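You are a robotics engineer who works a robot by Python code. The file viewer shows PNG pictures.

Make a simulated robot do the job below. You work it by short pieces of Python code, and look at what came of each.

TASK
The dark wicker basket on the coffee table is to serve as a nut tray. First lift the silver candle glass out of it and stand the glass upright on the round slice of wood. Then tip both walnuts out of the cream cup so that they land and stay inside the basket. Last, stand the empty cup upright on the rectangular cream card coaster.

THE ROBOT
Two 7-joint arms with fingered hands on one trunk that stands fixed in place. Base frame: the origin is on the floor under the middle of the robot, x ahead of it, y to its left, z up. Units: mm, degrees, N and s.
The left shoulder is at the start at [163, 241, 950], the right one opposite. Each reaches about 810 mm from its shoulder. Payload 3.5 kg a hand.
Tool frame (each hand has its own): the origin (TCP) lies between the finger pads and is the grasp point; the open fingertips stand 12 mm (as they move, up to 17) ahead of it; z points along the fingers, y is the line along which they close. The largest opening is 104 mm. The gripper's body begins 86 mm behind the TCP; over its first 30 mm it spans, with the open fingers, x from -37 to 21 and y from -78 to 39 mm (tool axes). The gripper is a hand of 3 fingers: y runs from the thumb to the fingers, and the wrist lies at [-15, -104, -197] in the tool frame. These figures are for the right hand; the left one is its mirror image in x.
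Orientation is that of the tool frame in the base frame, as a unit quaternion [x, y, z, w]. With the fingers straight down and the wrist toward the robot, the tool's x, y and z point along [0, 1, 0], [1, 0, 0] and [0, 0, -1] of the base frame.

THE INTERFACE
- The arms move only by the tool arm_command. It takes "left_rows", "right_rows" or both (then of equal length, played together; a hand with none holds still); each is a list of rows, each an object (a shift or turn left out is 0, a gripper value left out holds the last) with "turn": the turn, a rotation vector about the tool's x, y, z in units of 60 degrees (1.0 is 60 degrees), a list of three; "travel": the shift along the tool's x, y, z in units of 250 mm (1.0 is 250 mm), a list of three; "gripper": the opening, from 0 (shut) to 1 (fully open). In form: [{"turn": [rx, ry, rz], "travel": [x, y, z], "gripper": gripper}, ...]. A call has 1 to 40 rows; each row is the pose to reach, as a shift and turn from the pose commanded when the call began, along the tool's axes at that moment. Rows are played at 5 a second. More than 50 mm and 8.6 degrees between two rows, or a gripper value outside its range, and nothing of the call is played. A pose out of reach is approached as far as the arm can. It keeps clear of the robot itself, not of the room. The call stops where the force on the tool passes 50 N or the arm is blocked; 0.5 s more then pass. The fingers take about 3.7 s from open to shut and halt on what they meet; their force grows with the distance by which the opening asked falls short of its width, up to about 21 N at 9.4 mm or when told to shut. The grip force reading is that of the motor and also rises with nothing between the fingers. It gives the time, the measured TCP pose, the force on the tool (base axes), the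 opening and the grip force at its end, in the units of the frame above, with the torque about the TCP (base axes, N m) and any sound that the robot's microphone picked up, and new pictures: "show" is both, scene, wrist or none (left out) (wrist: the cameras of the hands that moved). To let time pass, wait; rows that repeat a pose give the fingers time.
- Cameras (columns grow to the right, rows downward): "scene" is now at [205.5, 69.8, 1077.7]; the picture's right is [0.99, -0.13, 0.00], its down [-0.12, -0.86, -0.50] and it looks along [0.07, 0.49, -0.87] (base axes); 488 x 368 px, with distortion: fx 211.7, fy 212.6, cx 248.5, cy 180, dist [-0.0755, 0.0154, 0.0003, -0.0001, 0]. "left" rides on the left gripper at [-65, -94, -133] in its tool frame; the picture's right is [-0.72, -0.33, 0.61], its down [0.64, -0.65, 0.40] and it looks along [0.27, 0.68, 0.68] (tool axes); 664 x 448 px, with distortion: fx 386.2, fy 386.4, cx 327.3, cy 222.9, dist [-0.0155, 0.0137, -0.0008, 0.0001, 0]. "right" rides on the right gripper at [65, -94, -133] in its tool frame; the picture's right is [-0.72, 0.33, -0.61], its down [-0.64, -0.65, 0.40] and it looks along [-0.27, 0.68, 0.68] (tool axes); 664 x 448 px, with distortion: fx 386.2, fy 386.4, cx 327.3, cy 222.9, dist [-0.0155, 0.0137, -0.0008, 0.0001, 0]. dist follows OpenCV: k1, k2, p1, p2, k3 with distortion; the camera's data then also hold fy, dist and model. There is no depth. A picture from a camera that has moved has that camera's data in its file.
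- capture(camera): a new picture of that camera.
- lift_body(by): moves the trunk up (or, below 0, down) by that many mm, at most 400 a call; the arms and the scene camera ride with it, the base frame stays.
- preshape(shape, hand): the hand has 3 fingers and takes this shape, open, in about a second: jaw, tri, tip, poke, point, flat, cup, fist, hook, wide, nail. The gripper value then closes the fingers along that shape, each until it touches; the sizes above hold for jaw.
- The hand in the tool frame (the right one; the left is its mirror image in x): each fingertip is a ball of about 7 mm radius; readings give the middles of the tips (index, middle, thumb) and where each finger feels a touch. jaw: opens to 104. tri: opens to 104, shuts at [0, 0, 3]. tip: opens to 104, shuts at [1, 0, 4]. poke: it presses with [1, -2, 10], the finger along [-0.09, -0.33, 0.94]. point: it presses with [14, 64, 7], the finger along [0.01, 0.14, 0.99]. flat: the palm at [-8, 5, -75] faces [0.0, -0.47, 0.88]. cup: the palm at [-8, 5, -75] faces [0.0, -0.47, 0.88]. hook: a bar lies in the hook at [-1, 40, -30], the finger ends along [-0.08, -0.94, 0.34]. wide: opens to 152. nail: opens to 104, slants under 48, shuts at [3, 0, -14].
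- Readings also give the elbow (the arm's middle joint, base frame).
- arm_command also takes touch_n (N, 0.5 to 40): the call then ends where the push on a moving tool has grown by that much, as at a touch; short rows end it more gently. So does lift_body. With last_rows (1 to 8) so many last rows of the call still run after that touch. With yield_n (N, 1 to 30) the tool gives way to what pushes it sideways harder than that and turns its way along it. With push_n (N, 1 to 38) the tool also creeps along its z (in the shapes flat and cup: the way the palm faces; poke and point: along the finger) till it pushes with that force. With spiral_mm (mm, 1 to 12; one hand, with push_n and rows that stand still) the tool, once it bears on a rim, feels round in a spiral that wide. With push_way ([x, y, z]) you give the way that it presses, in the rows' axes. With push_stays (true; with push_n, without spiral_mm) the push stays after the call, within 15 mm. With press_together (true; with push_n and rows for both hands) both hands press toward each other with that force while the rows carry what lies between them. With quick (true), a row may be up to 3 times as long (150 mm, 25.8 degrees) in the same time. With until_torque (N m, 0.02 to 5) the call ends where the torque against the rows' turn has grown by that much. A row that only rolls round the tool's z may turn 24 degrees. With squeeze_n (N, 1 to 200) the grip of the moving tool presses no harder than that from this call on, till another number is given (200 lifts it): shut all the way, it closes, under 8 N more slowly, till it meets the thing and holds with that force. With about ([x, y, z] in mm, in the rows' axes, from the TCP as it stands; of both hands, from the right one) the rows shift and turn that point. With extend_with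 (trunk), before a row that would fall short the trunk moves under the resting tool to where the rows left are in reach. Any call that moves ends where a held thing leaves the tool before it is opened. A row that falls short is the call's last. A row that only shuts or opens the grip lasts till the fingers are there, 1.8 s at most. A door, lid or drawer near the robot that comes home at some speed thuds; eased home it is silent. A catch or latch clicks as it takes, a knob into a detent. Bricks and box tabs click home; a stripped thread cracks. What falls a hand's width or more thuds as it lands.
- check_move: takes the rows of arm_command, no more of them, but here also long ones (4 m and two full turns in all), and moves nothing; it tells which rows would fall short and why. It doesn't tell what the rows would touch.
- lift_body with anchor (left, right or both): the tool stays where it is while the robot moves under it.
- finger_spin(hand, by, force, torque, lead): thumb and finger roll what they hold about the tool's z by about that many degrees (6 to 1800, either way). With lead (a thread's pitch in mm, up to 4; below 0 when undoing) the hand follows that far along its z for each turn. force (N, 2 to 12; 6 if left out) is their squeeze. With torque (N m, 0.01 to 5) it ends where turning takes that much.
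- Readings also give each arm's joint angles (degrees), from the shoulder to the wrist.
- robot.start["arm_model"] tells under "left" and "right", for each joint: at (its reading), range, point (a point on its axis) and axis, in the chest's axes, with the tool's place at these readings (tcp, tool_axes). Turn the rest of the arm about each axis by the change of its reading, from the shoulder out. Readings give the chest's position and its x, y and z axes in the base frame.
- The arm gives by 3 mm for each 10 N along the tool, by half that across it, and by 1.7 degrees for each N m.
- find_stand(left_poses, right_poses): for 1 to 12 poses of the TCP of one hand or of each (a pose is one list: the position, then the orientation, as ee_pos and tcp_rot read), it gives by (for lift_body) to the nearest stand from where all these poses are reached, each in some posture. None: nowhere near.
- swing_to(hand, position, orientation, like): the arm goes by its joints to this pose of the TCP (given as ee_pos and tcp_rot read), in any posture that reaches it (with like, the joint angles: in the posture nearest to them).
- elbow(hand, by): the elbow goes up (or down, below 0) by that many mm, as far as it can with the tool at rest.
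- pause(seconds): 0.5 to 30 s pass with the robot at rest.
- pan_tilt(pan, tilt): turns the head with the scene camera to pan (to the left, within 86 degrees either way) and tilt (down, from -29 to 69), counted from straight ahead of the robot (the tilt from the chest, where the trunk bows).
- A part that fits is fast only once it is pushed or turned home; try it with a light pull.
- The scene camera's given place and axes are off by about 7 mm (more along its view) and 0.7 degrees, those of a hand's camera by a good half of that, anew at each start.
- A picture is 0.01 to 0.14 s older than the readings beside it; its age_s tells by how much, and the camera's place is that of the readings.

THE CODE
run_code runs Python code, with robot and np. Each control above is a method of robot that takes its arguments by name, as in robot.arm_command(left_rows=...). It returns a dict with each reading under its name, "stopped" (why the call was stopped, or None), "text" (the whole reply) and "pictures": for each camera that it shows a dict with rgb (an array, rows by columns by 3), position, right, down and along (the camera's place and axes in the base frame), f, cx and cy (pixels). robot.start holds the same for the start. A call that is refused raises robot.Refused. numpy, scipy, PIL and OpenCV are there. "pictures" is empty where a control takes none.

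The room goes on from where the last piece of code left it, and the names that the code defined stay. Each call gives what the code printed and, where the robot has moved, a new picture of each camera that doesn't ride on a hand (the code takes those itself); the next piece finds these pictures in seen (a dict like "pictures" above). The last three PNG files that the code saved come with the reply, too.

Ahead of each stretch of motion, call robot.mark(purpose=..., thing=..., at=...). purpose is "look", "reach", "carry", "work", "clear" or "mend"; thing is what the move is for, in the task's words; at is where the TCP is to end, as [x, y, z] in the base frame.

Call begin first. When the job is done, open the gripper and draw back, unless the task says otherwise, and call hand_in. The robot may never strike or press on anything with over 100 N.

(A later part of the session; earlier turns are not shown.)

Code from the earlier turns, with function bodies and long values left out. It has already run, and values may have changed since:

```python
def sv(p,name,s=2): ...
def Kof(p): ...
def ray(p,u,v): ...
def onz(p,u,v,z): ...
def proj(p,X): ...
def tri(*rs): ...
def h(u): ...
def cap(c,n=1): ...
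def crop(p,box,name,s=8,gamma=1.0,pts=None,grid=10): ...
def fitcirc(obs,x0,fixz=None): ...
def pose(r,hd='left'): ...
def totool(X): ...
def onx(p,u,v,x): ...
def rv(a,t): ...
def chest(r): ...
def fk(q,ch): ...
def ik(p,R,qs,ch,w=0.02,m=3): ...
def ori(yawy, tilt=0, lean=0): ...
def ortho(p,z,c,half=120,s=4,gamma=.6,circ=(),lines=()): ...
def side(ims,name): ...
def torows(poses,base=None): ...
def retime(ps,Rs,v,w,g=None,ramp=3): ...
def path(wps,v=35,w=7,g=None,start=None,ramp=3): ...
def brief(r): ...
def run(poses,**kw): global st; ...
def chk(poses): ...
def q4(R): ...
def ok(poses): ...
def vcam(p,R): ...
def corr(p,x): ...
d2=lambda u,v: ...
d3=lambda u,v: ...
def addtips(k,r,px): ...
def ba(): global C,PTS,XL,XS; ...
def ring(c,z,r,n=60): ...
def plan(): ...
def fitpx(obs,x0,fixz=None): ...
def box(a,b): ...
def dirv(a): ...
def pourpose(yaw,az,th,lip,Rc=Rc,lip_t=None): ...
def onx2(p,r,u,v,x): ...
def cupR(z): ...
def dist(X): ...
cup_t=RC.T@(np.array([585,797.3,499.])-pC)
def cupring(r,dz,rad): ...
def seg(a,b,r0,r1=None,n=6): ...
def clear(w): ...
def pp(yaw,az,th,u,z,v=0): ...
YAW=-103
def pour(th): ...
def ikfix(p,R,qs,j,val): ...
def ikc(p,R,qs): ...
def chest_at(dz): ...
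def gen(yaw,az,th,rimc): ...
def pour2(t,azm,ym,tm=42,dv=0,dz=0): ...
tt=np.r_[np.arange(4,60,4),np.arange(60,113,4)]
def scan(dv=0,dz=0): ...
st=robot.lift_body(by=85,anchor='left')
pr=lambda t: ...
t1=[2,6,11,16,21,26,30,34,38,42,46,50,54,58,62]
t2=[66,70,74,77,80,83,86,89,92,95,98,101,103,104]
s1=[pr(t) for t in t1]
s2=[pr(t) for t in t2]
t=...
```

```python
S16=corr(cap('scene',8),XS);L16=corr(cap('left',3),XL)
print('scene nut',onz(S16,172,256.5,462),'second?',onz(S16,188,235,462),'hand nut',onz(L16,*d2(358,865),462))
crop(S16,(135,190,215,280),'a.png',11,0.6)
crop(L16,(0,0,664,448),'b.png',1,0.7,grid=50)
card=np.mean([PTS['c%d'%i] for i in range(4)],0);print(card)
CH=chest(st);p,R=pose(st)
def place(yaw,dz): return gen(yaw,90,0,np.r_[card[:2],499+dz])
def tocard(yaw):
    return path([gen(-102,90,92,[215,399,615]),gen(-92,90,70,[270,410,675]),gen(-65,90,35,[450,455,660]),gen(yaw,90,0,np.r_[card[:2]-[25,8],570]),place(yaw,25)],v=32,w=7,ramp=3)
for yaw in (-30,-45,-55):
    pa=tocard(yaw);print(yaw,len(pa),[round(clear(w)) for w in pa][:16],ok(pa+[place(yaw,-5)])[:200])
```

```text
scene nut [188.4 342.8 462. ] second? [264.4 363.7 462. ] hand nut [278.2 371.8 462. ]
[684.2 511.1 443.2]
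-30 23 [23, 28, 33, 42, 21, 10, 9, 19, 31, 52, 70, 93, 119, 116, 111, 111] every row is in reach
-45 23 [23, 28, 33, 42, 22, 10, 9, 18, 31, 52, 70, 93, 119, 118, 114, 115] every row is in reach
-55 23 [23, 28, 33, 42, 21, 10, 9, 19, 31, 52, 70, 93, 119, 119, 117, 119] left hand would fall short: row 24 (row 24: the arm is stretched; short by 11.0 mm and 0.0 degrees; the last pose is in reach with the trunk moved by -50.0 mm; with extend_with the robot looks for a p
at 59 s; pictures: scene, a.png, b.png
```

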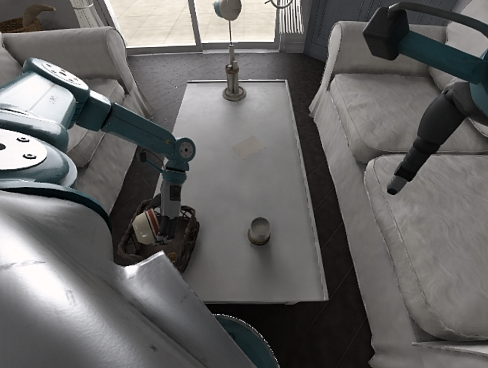

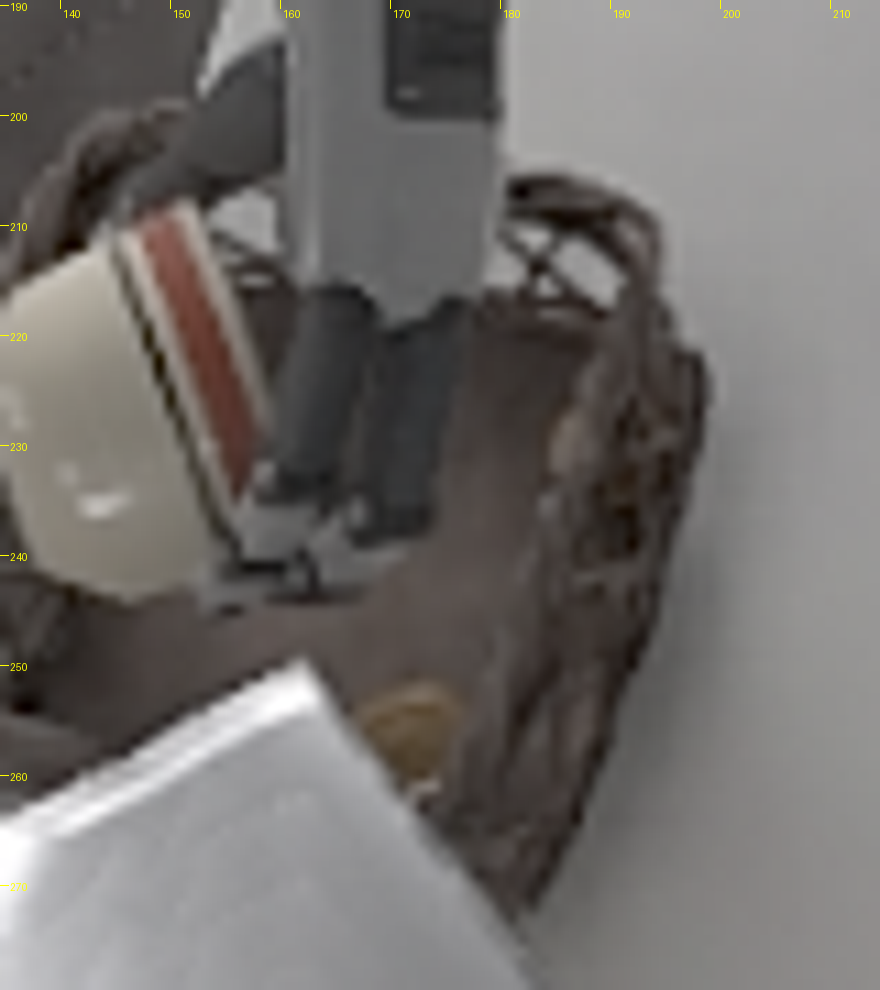

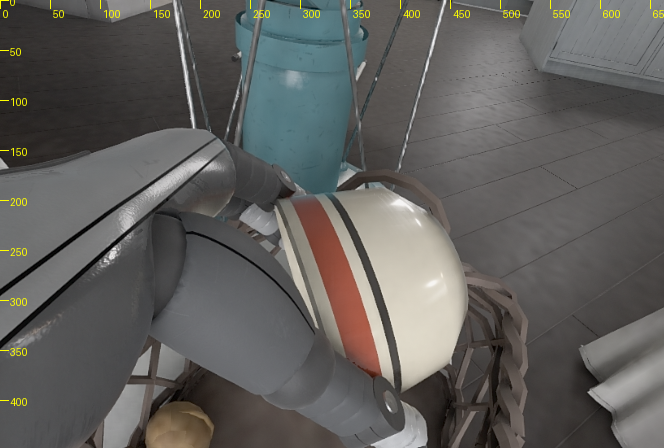

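```python
yaw=-33
pa=path([gen(-102,90,94,[212,397,620]),gen(-93,90,72,[262,400,692]),gen(-65,90,35,[450,450,670]),gen(yaw,90,0,np.r_[card[:2]-[25,8],570]),place(yaw,26)],v=32,w=7,ramp=3)
t=ok(pa+[place(yaw,-5)]);print(len(pa),[round(clear(w)) for w in pa][:16],t)
if t.startswith('every'):
    robot.mark(purpose="carry",thing="cream cup",at=place(yaw,1)[0].tolist())
    run(pa); print(pa[-1][0])
    L17=corr(cap('left',3),XL); crop(L17,(0,0,664,448),'a.png',2,0.8,grid=50,pts=np.r_[cupring(st,-20.5,44.4),[PTS['c%d'%i] for i in range(4)]])
    S17=corr(cap('scene',6),XS);crop(S17,(90,100,310,290),'b.png',5,0.7)
```

```text
24 [25, 27, 36, 45, 36, 30, 25, 29, 43, 53, 70, 88, 109, 128, 120, 115] every row is in reach
stopped None t 64.6
left_ee_pos: [689.2, 517.3, 509.6]
left_tcp_rot: [0.778, 0.415, 0.417, -0.22]
left_contact_force: [0.4, 0.1, -2.3]
left_ft_torque: [0.01, 0.01, -0.04]
left_grip_width: 86.0
left_finger_force: 19.2
left_fingertips: [[-6.1, 46.5, 4.1], [10.3, 45.2, 4.0], [-0.4, -54.2, 2.2]]
left_touch: [[-6.2, 43.2, -3.9], [11.4, 41.0, 3.0], [-1.2, -41.3, -30.1]]
left_joint angles: [41.1, 27.5, -6.9, 50.4, -155.8, 8.3, 118.1]
left_elbow: [267.9, 378.4, 741.3]
left joints allow a turn about the tool's z of: [70.0, -50.0]
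trunk travel left (down, up): [-85.0, 669.0]
chest position: [128.9, 0.7, 991.0]
chest axes: [[0.9332, -0.0001, -0.3592], [0.0, 1.0, -0.0001], [0.3592, 0.0001, 0.9332]]
[687.8 517.7 509.3]
at 65 s; pictures: scene, a.png, b.png
```

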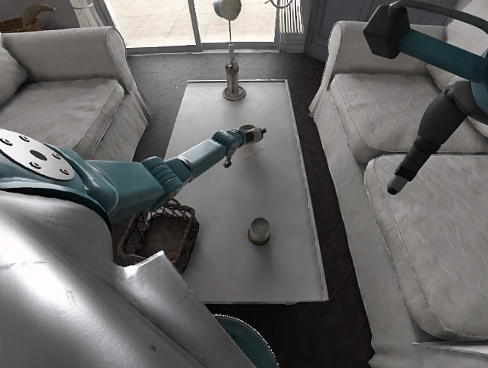

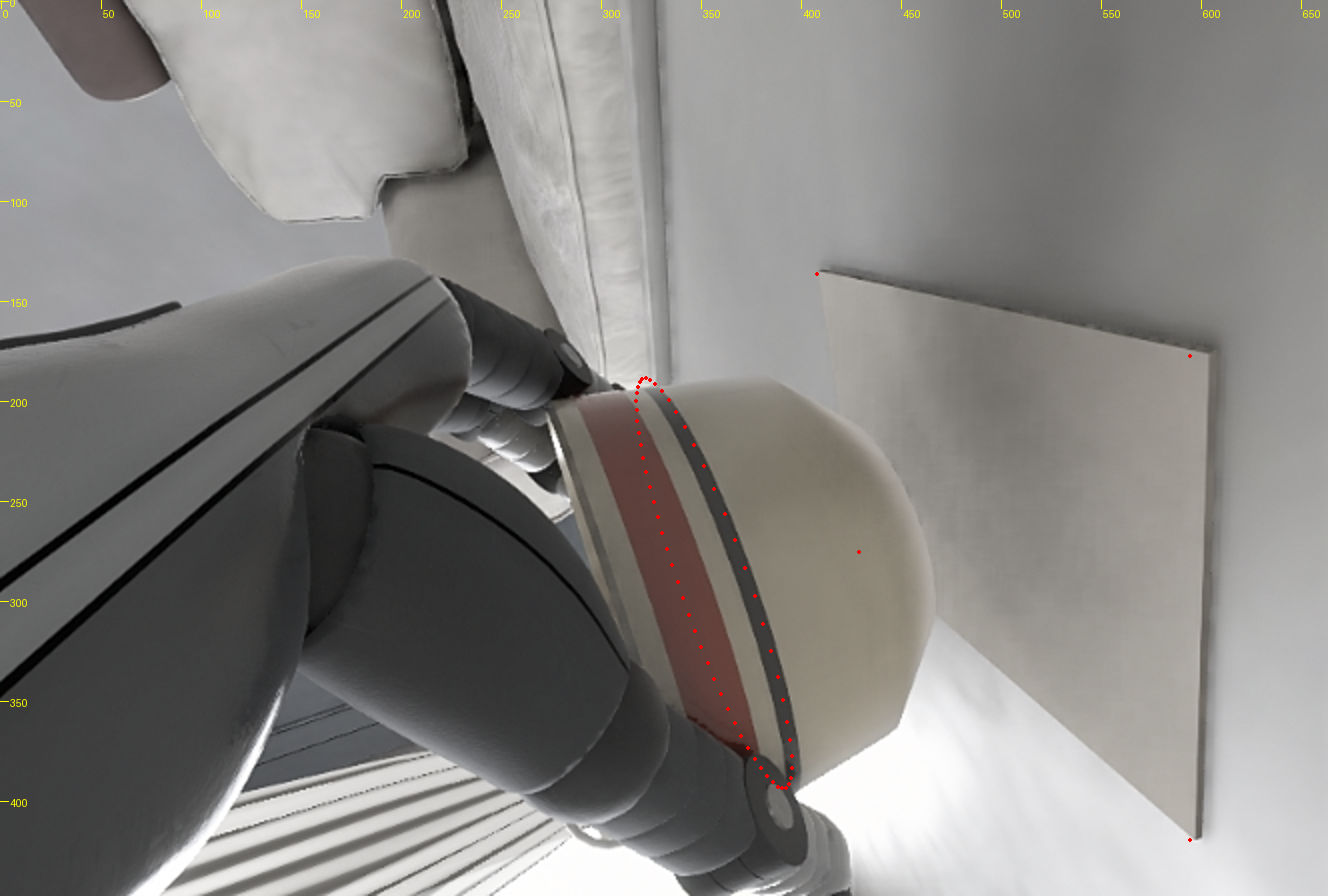

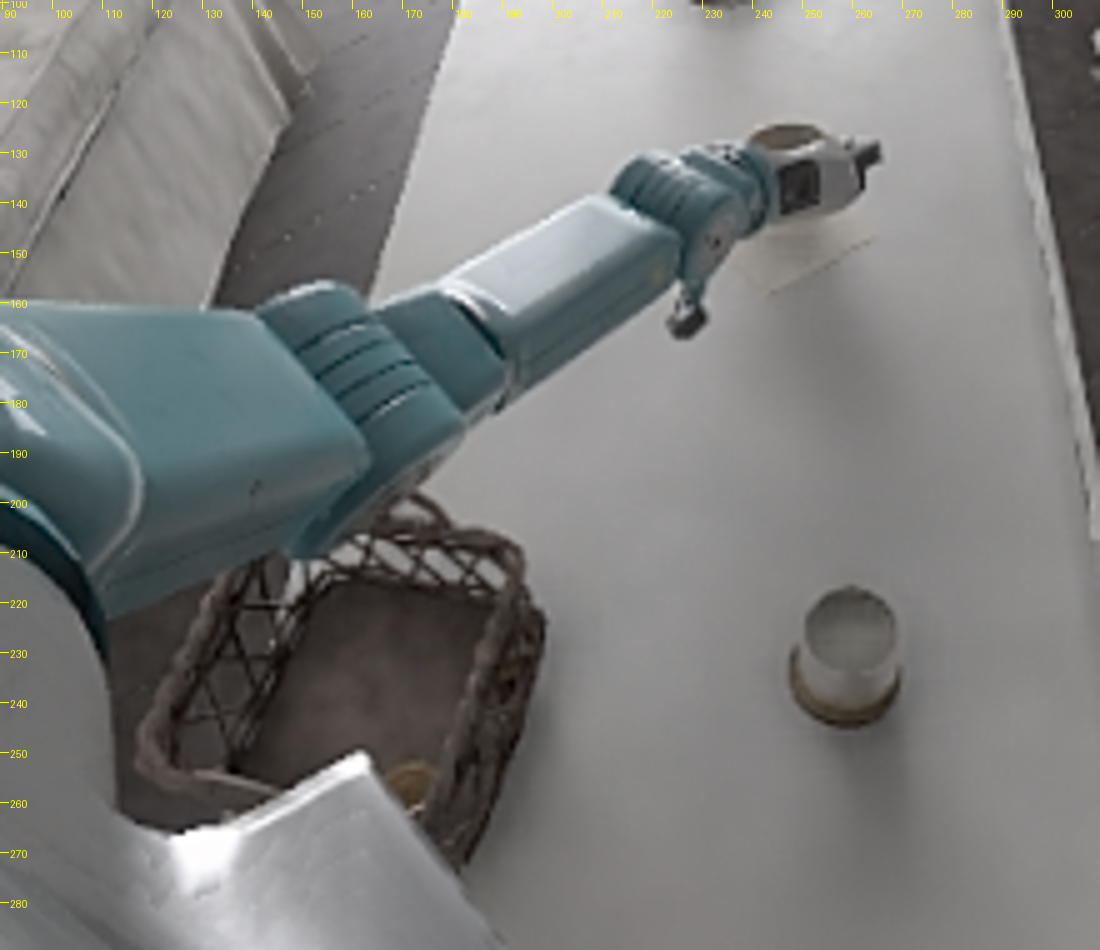

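```python
tg=place(yaw,-6);tg=(tg[0]+[-2,-1,0],tg[1])
pa=path([tg],v=2.8,ramp=1);print(ok(pa))
run(pa,touch_n=3)
L18=corr(cap('left',3),XL); crop(L18,(0,0,664,448),'a.png',2,0.8,grid=50,pts=np.r_[cupring(st,-20.5,44.4),[PTS['c%d'%i] for i in range(4)]])
```

```text
every row is in reach
stopped stopped in row 11 (left hand): the force on the tool changed by as much as was asked; the commanded pose now lies on the row's line, as far along as the tool got t 67.3
left_ee_pos: [685.6, 517.7, 483.4]
left_tcp_rot: [0.778, 0.416, 0.417, -0.219]
left_contact_force: [-0.1, -0.1, 0.1]
left_ft_torque: [-0.03, -0.06, 0.02]
left_grip_width: 86.3
left_finger_force: 18.7
left_fingertips: [[-6.1, 46.5, 4.1], [10.3, 45.2, 4.0], [-0.4, -54.2, 2.2]]
left_touch: [[-6.0, 44.5, -4.9], [11.1, 40.9, 2.8], [-0.6, -41.7, -29.7]]
left_joint angles: [43.7, 27.2, -11.9, 41.9, -141.8, 1.5, 106.8]
left_elbow: [280.9, 372.4, 743.5]
left joints allow a turn about the tool's z of: [60.0, -30.0]
trunk travel left (down, up): [-85.0, 669.0]
chest position: [129.0, 0.6, 990.8]
chest axes: [[0.9331, 0.0, -0.3596], [0.0, 1.0, 0.0], [0.3596, 0.0, 0.9331]]
stopped in row 11 (left hand): the force on the tool changed by as much as was asked; the commanded pose now lies on the row's line, as far along as the tool got
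at 67 s; pictures: scene, a.png
```

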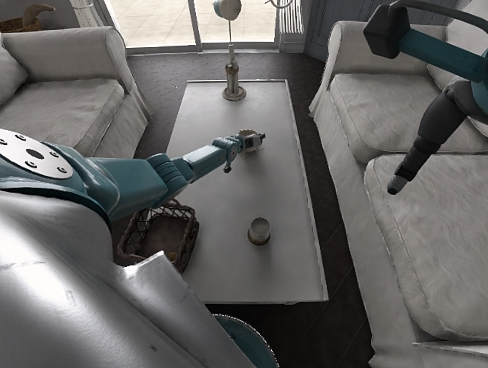

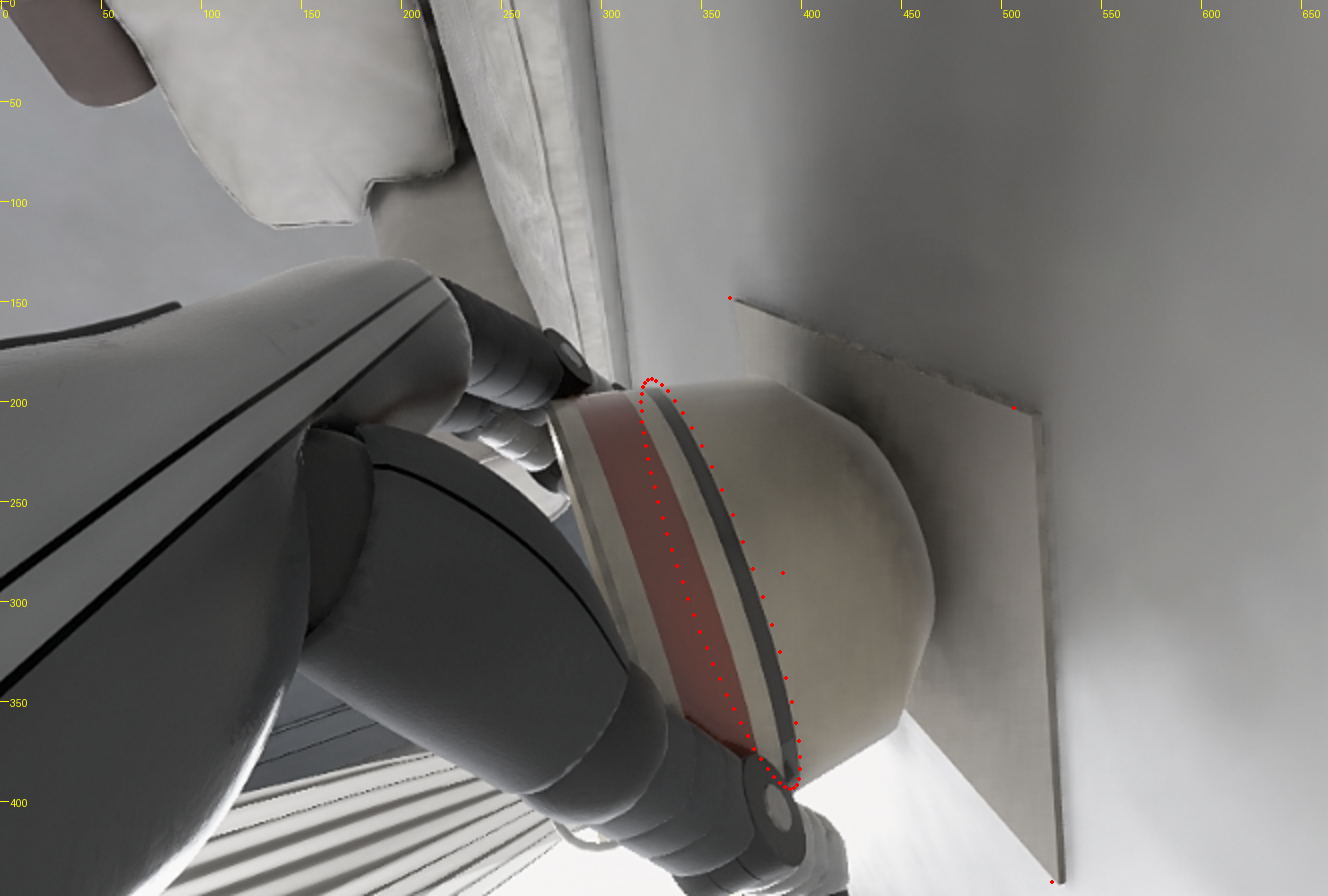

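```python
p,R=pose(st)
end=(np.array([590,455,670.]),R@rv([0,1,0],-20))
pa=path([(p-R[:,2]*70+[0,0,8],R),end],g=0.85,v=28,ramp=4)
t=ok(pa);print(t)
robot.mark(purpose="clear",thing="cream cup",at=end[0].tolist())
st=robot.arm_command(left_rows=[{'gripper':0.85}]);print(st['left_grip_width'],st['left_fingertips'])
if t.startswith('every') and st['left_grip_width']>110:
    run(pa)
L19=corr(cap('left',3),XL); crop(L19,(0,0,664,448),'a.png',2,0.8,grid=50,pts=ring(card,500,46))
S19=corr(cap('scene',8),XS);crop(S19,(90,100,310,290),'b.png',5,0.7);crop(S19,(135,190,215,280),'c.png',10,0.6)
```

```text
every row is in reach
129.8 [[-5.8, 71.9, -5.3], [11.0, 73.3, -4.0], [0.0, -71.9, -5.6]]
stopped None t 71.8
left_ee_pos: [589.2, 453.9, 672.4]
left_tcp_rot: [0.84, 0.443, 0.276, -0.144]
left_contact_force: [0.2, 0.4, 0.4]
left_ft_torque: [-0.02, -0.02, -0.02]
left_grip_width: 130.3
left_finger_force: 0.1
left_fingertips: [[-6.2, 70.8, -4.9], [11.0, 73.3, -4.0], [0.0, -71.9, -5.6]]
left_joint angles: [28.4, 18.7, 23.4, 110.6, -152.7, 74.8, 118.2]
left_elbow: [209.7, 348.4, 707.0]
left joints allow a turn about the tool's z of: [270.0, -20.0]
trunk travel left (down, up): [-85.0, 669.0]
chest position: [129.0, 0.5, 990.7]
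chest axes: [[0.9331, 0.0, -0.3596], [0.0, 1.0, 0.0001], [0.3596, -0.0001, 0.9331]]
at 72 s; pictures: scene, a.png, b.png, c.png
```

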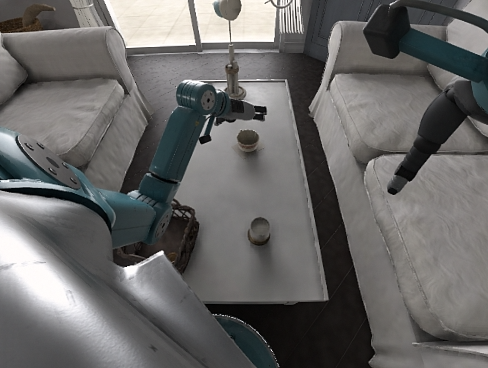

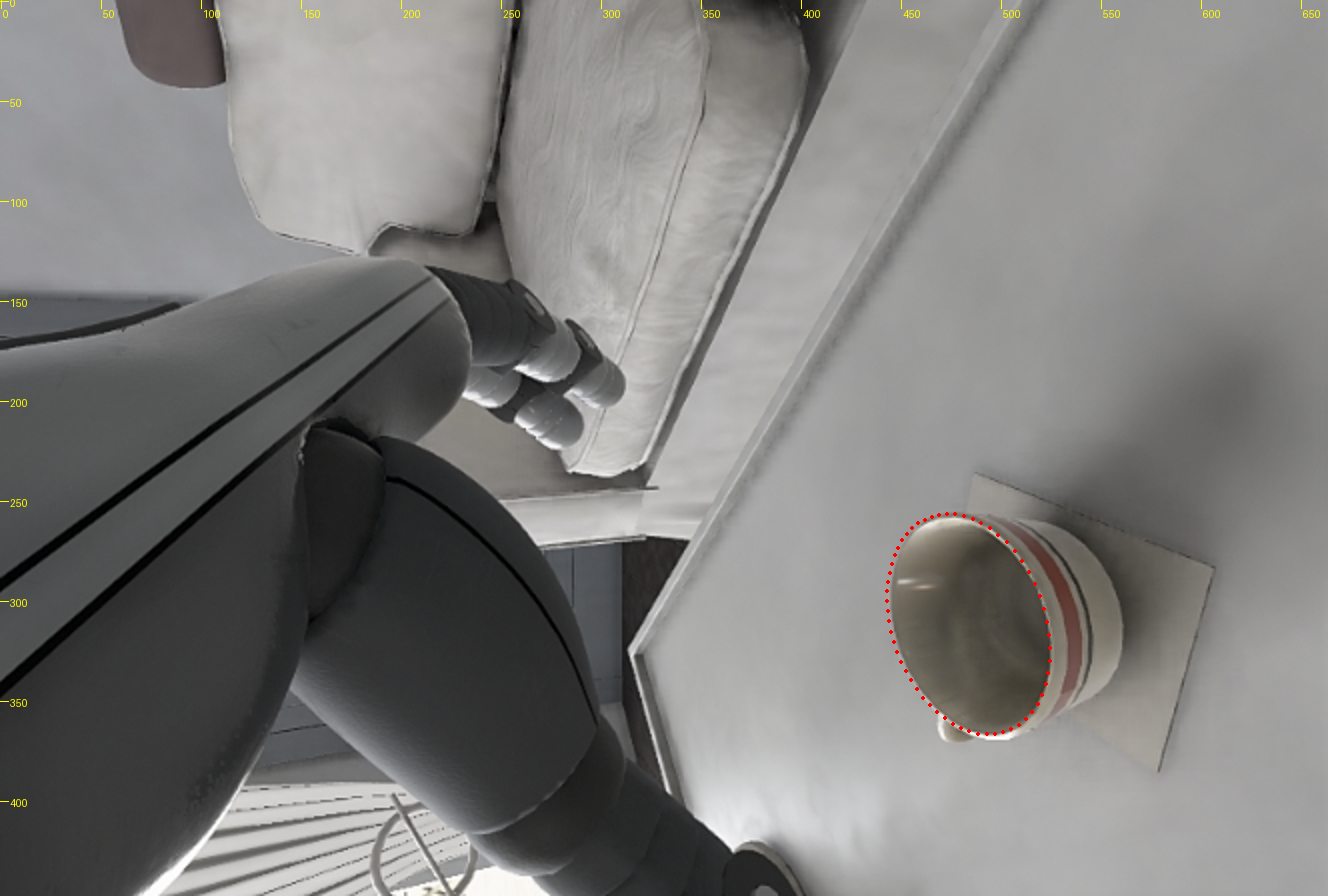

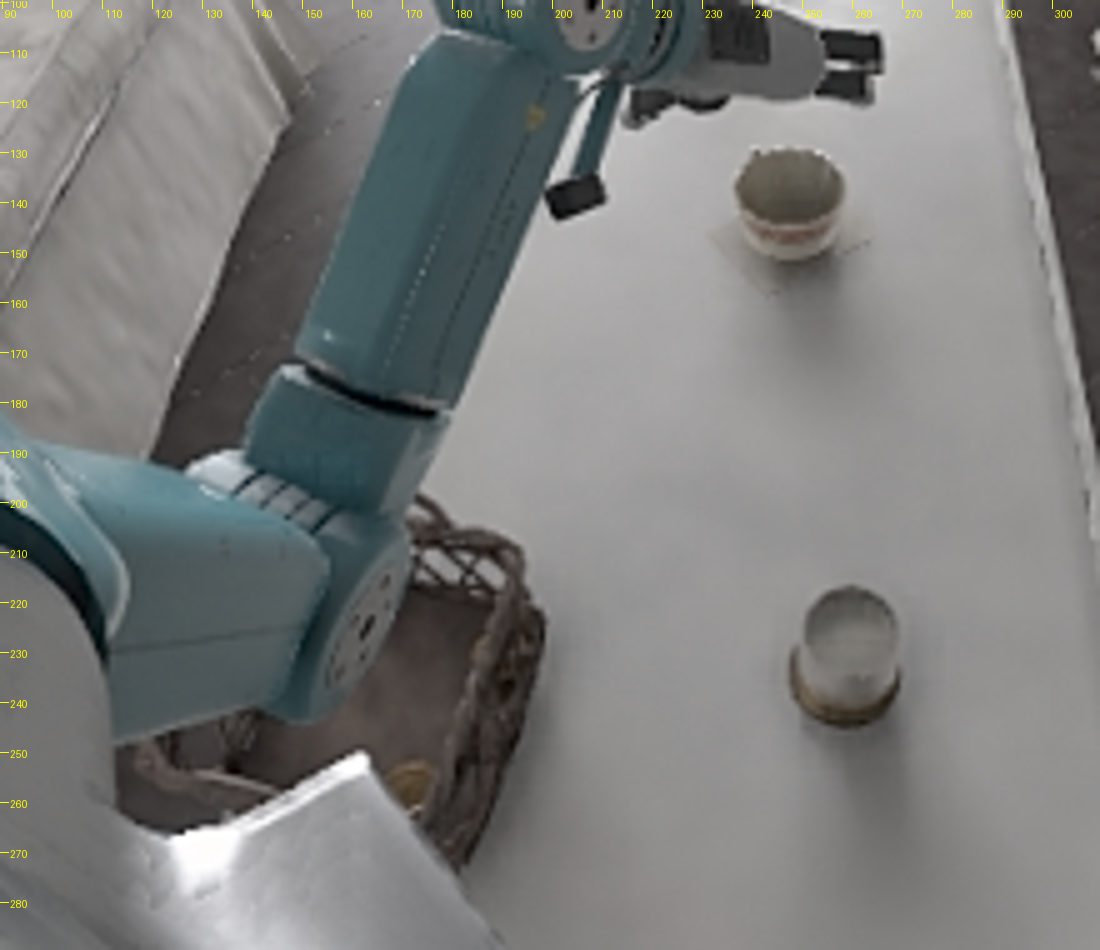

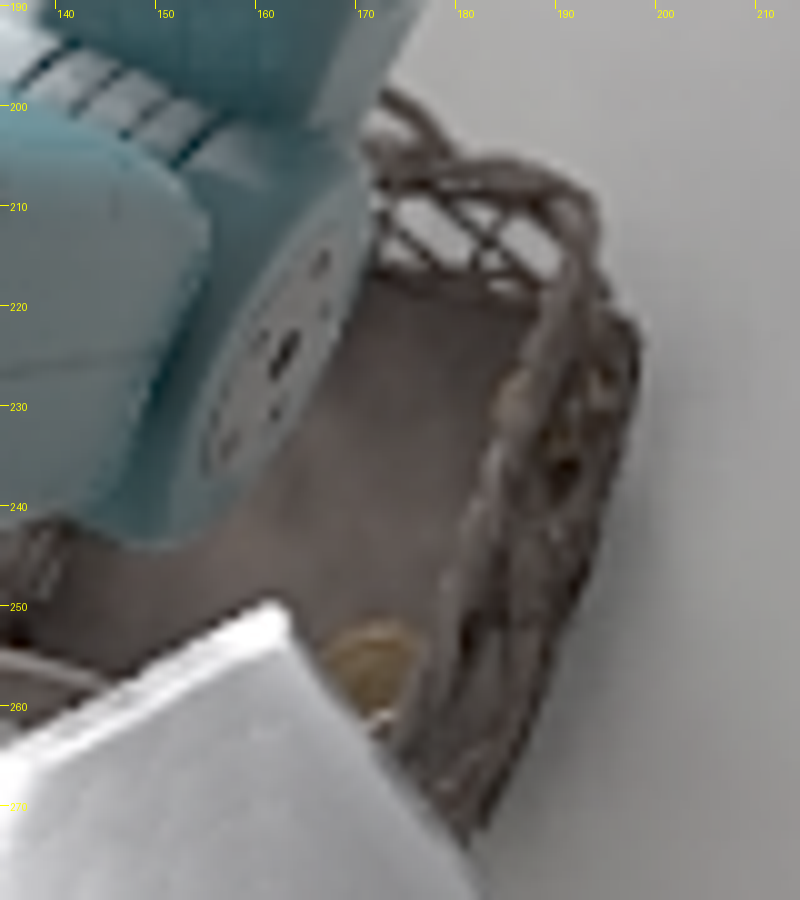

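Request:
hand_in()

```text
Handed in.
```

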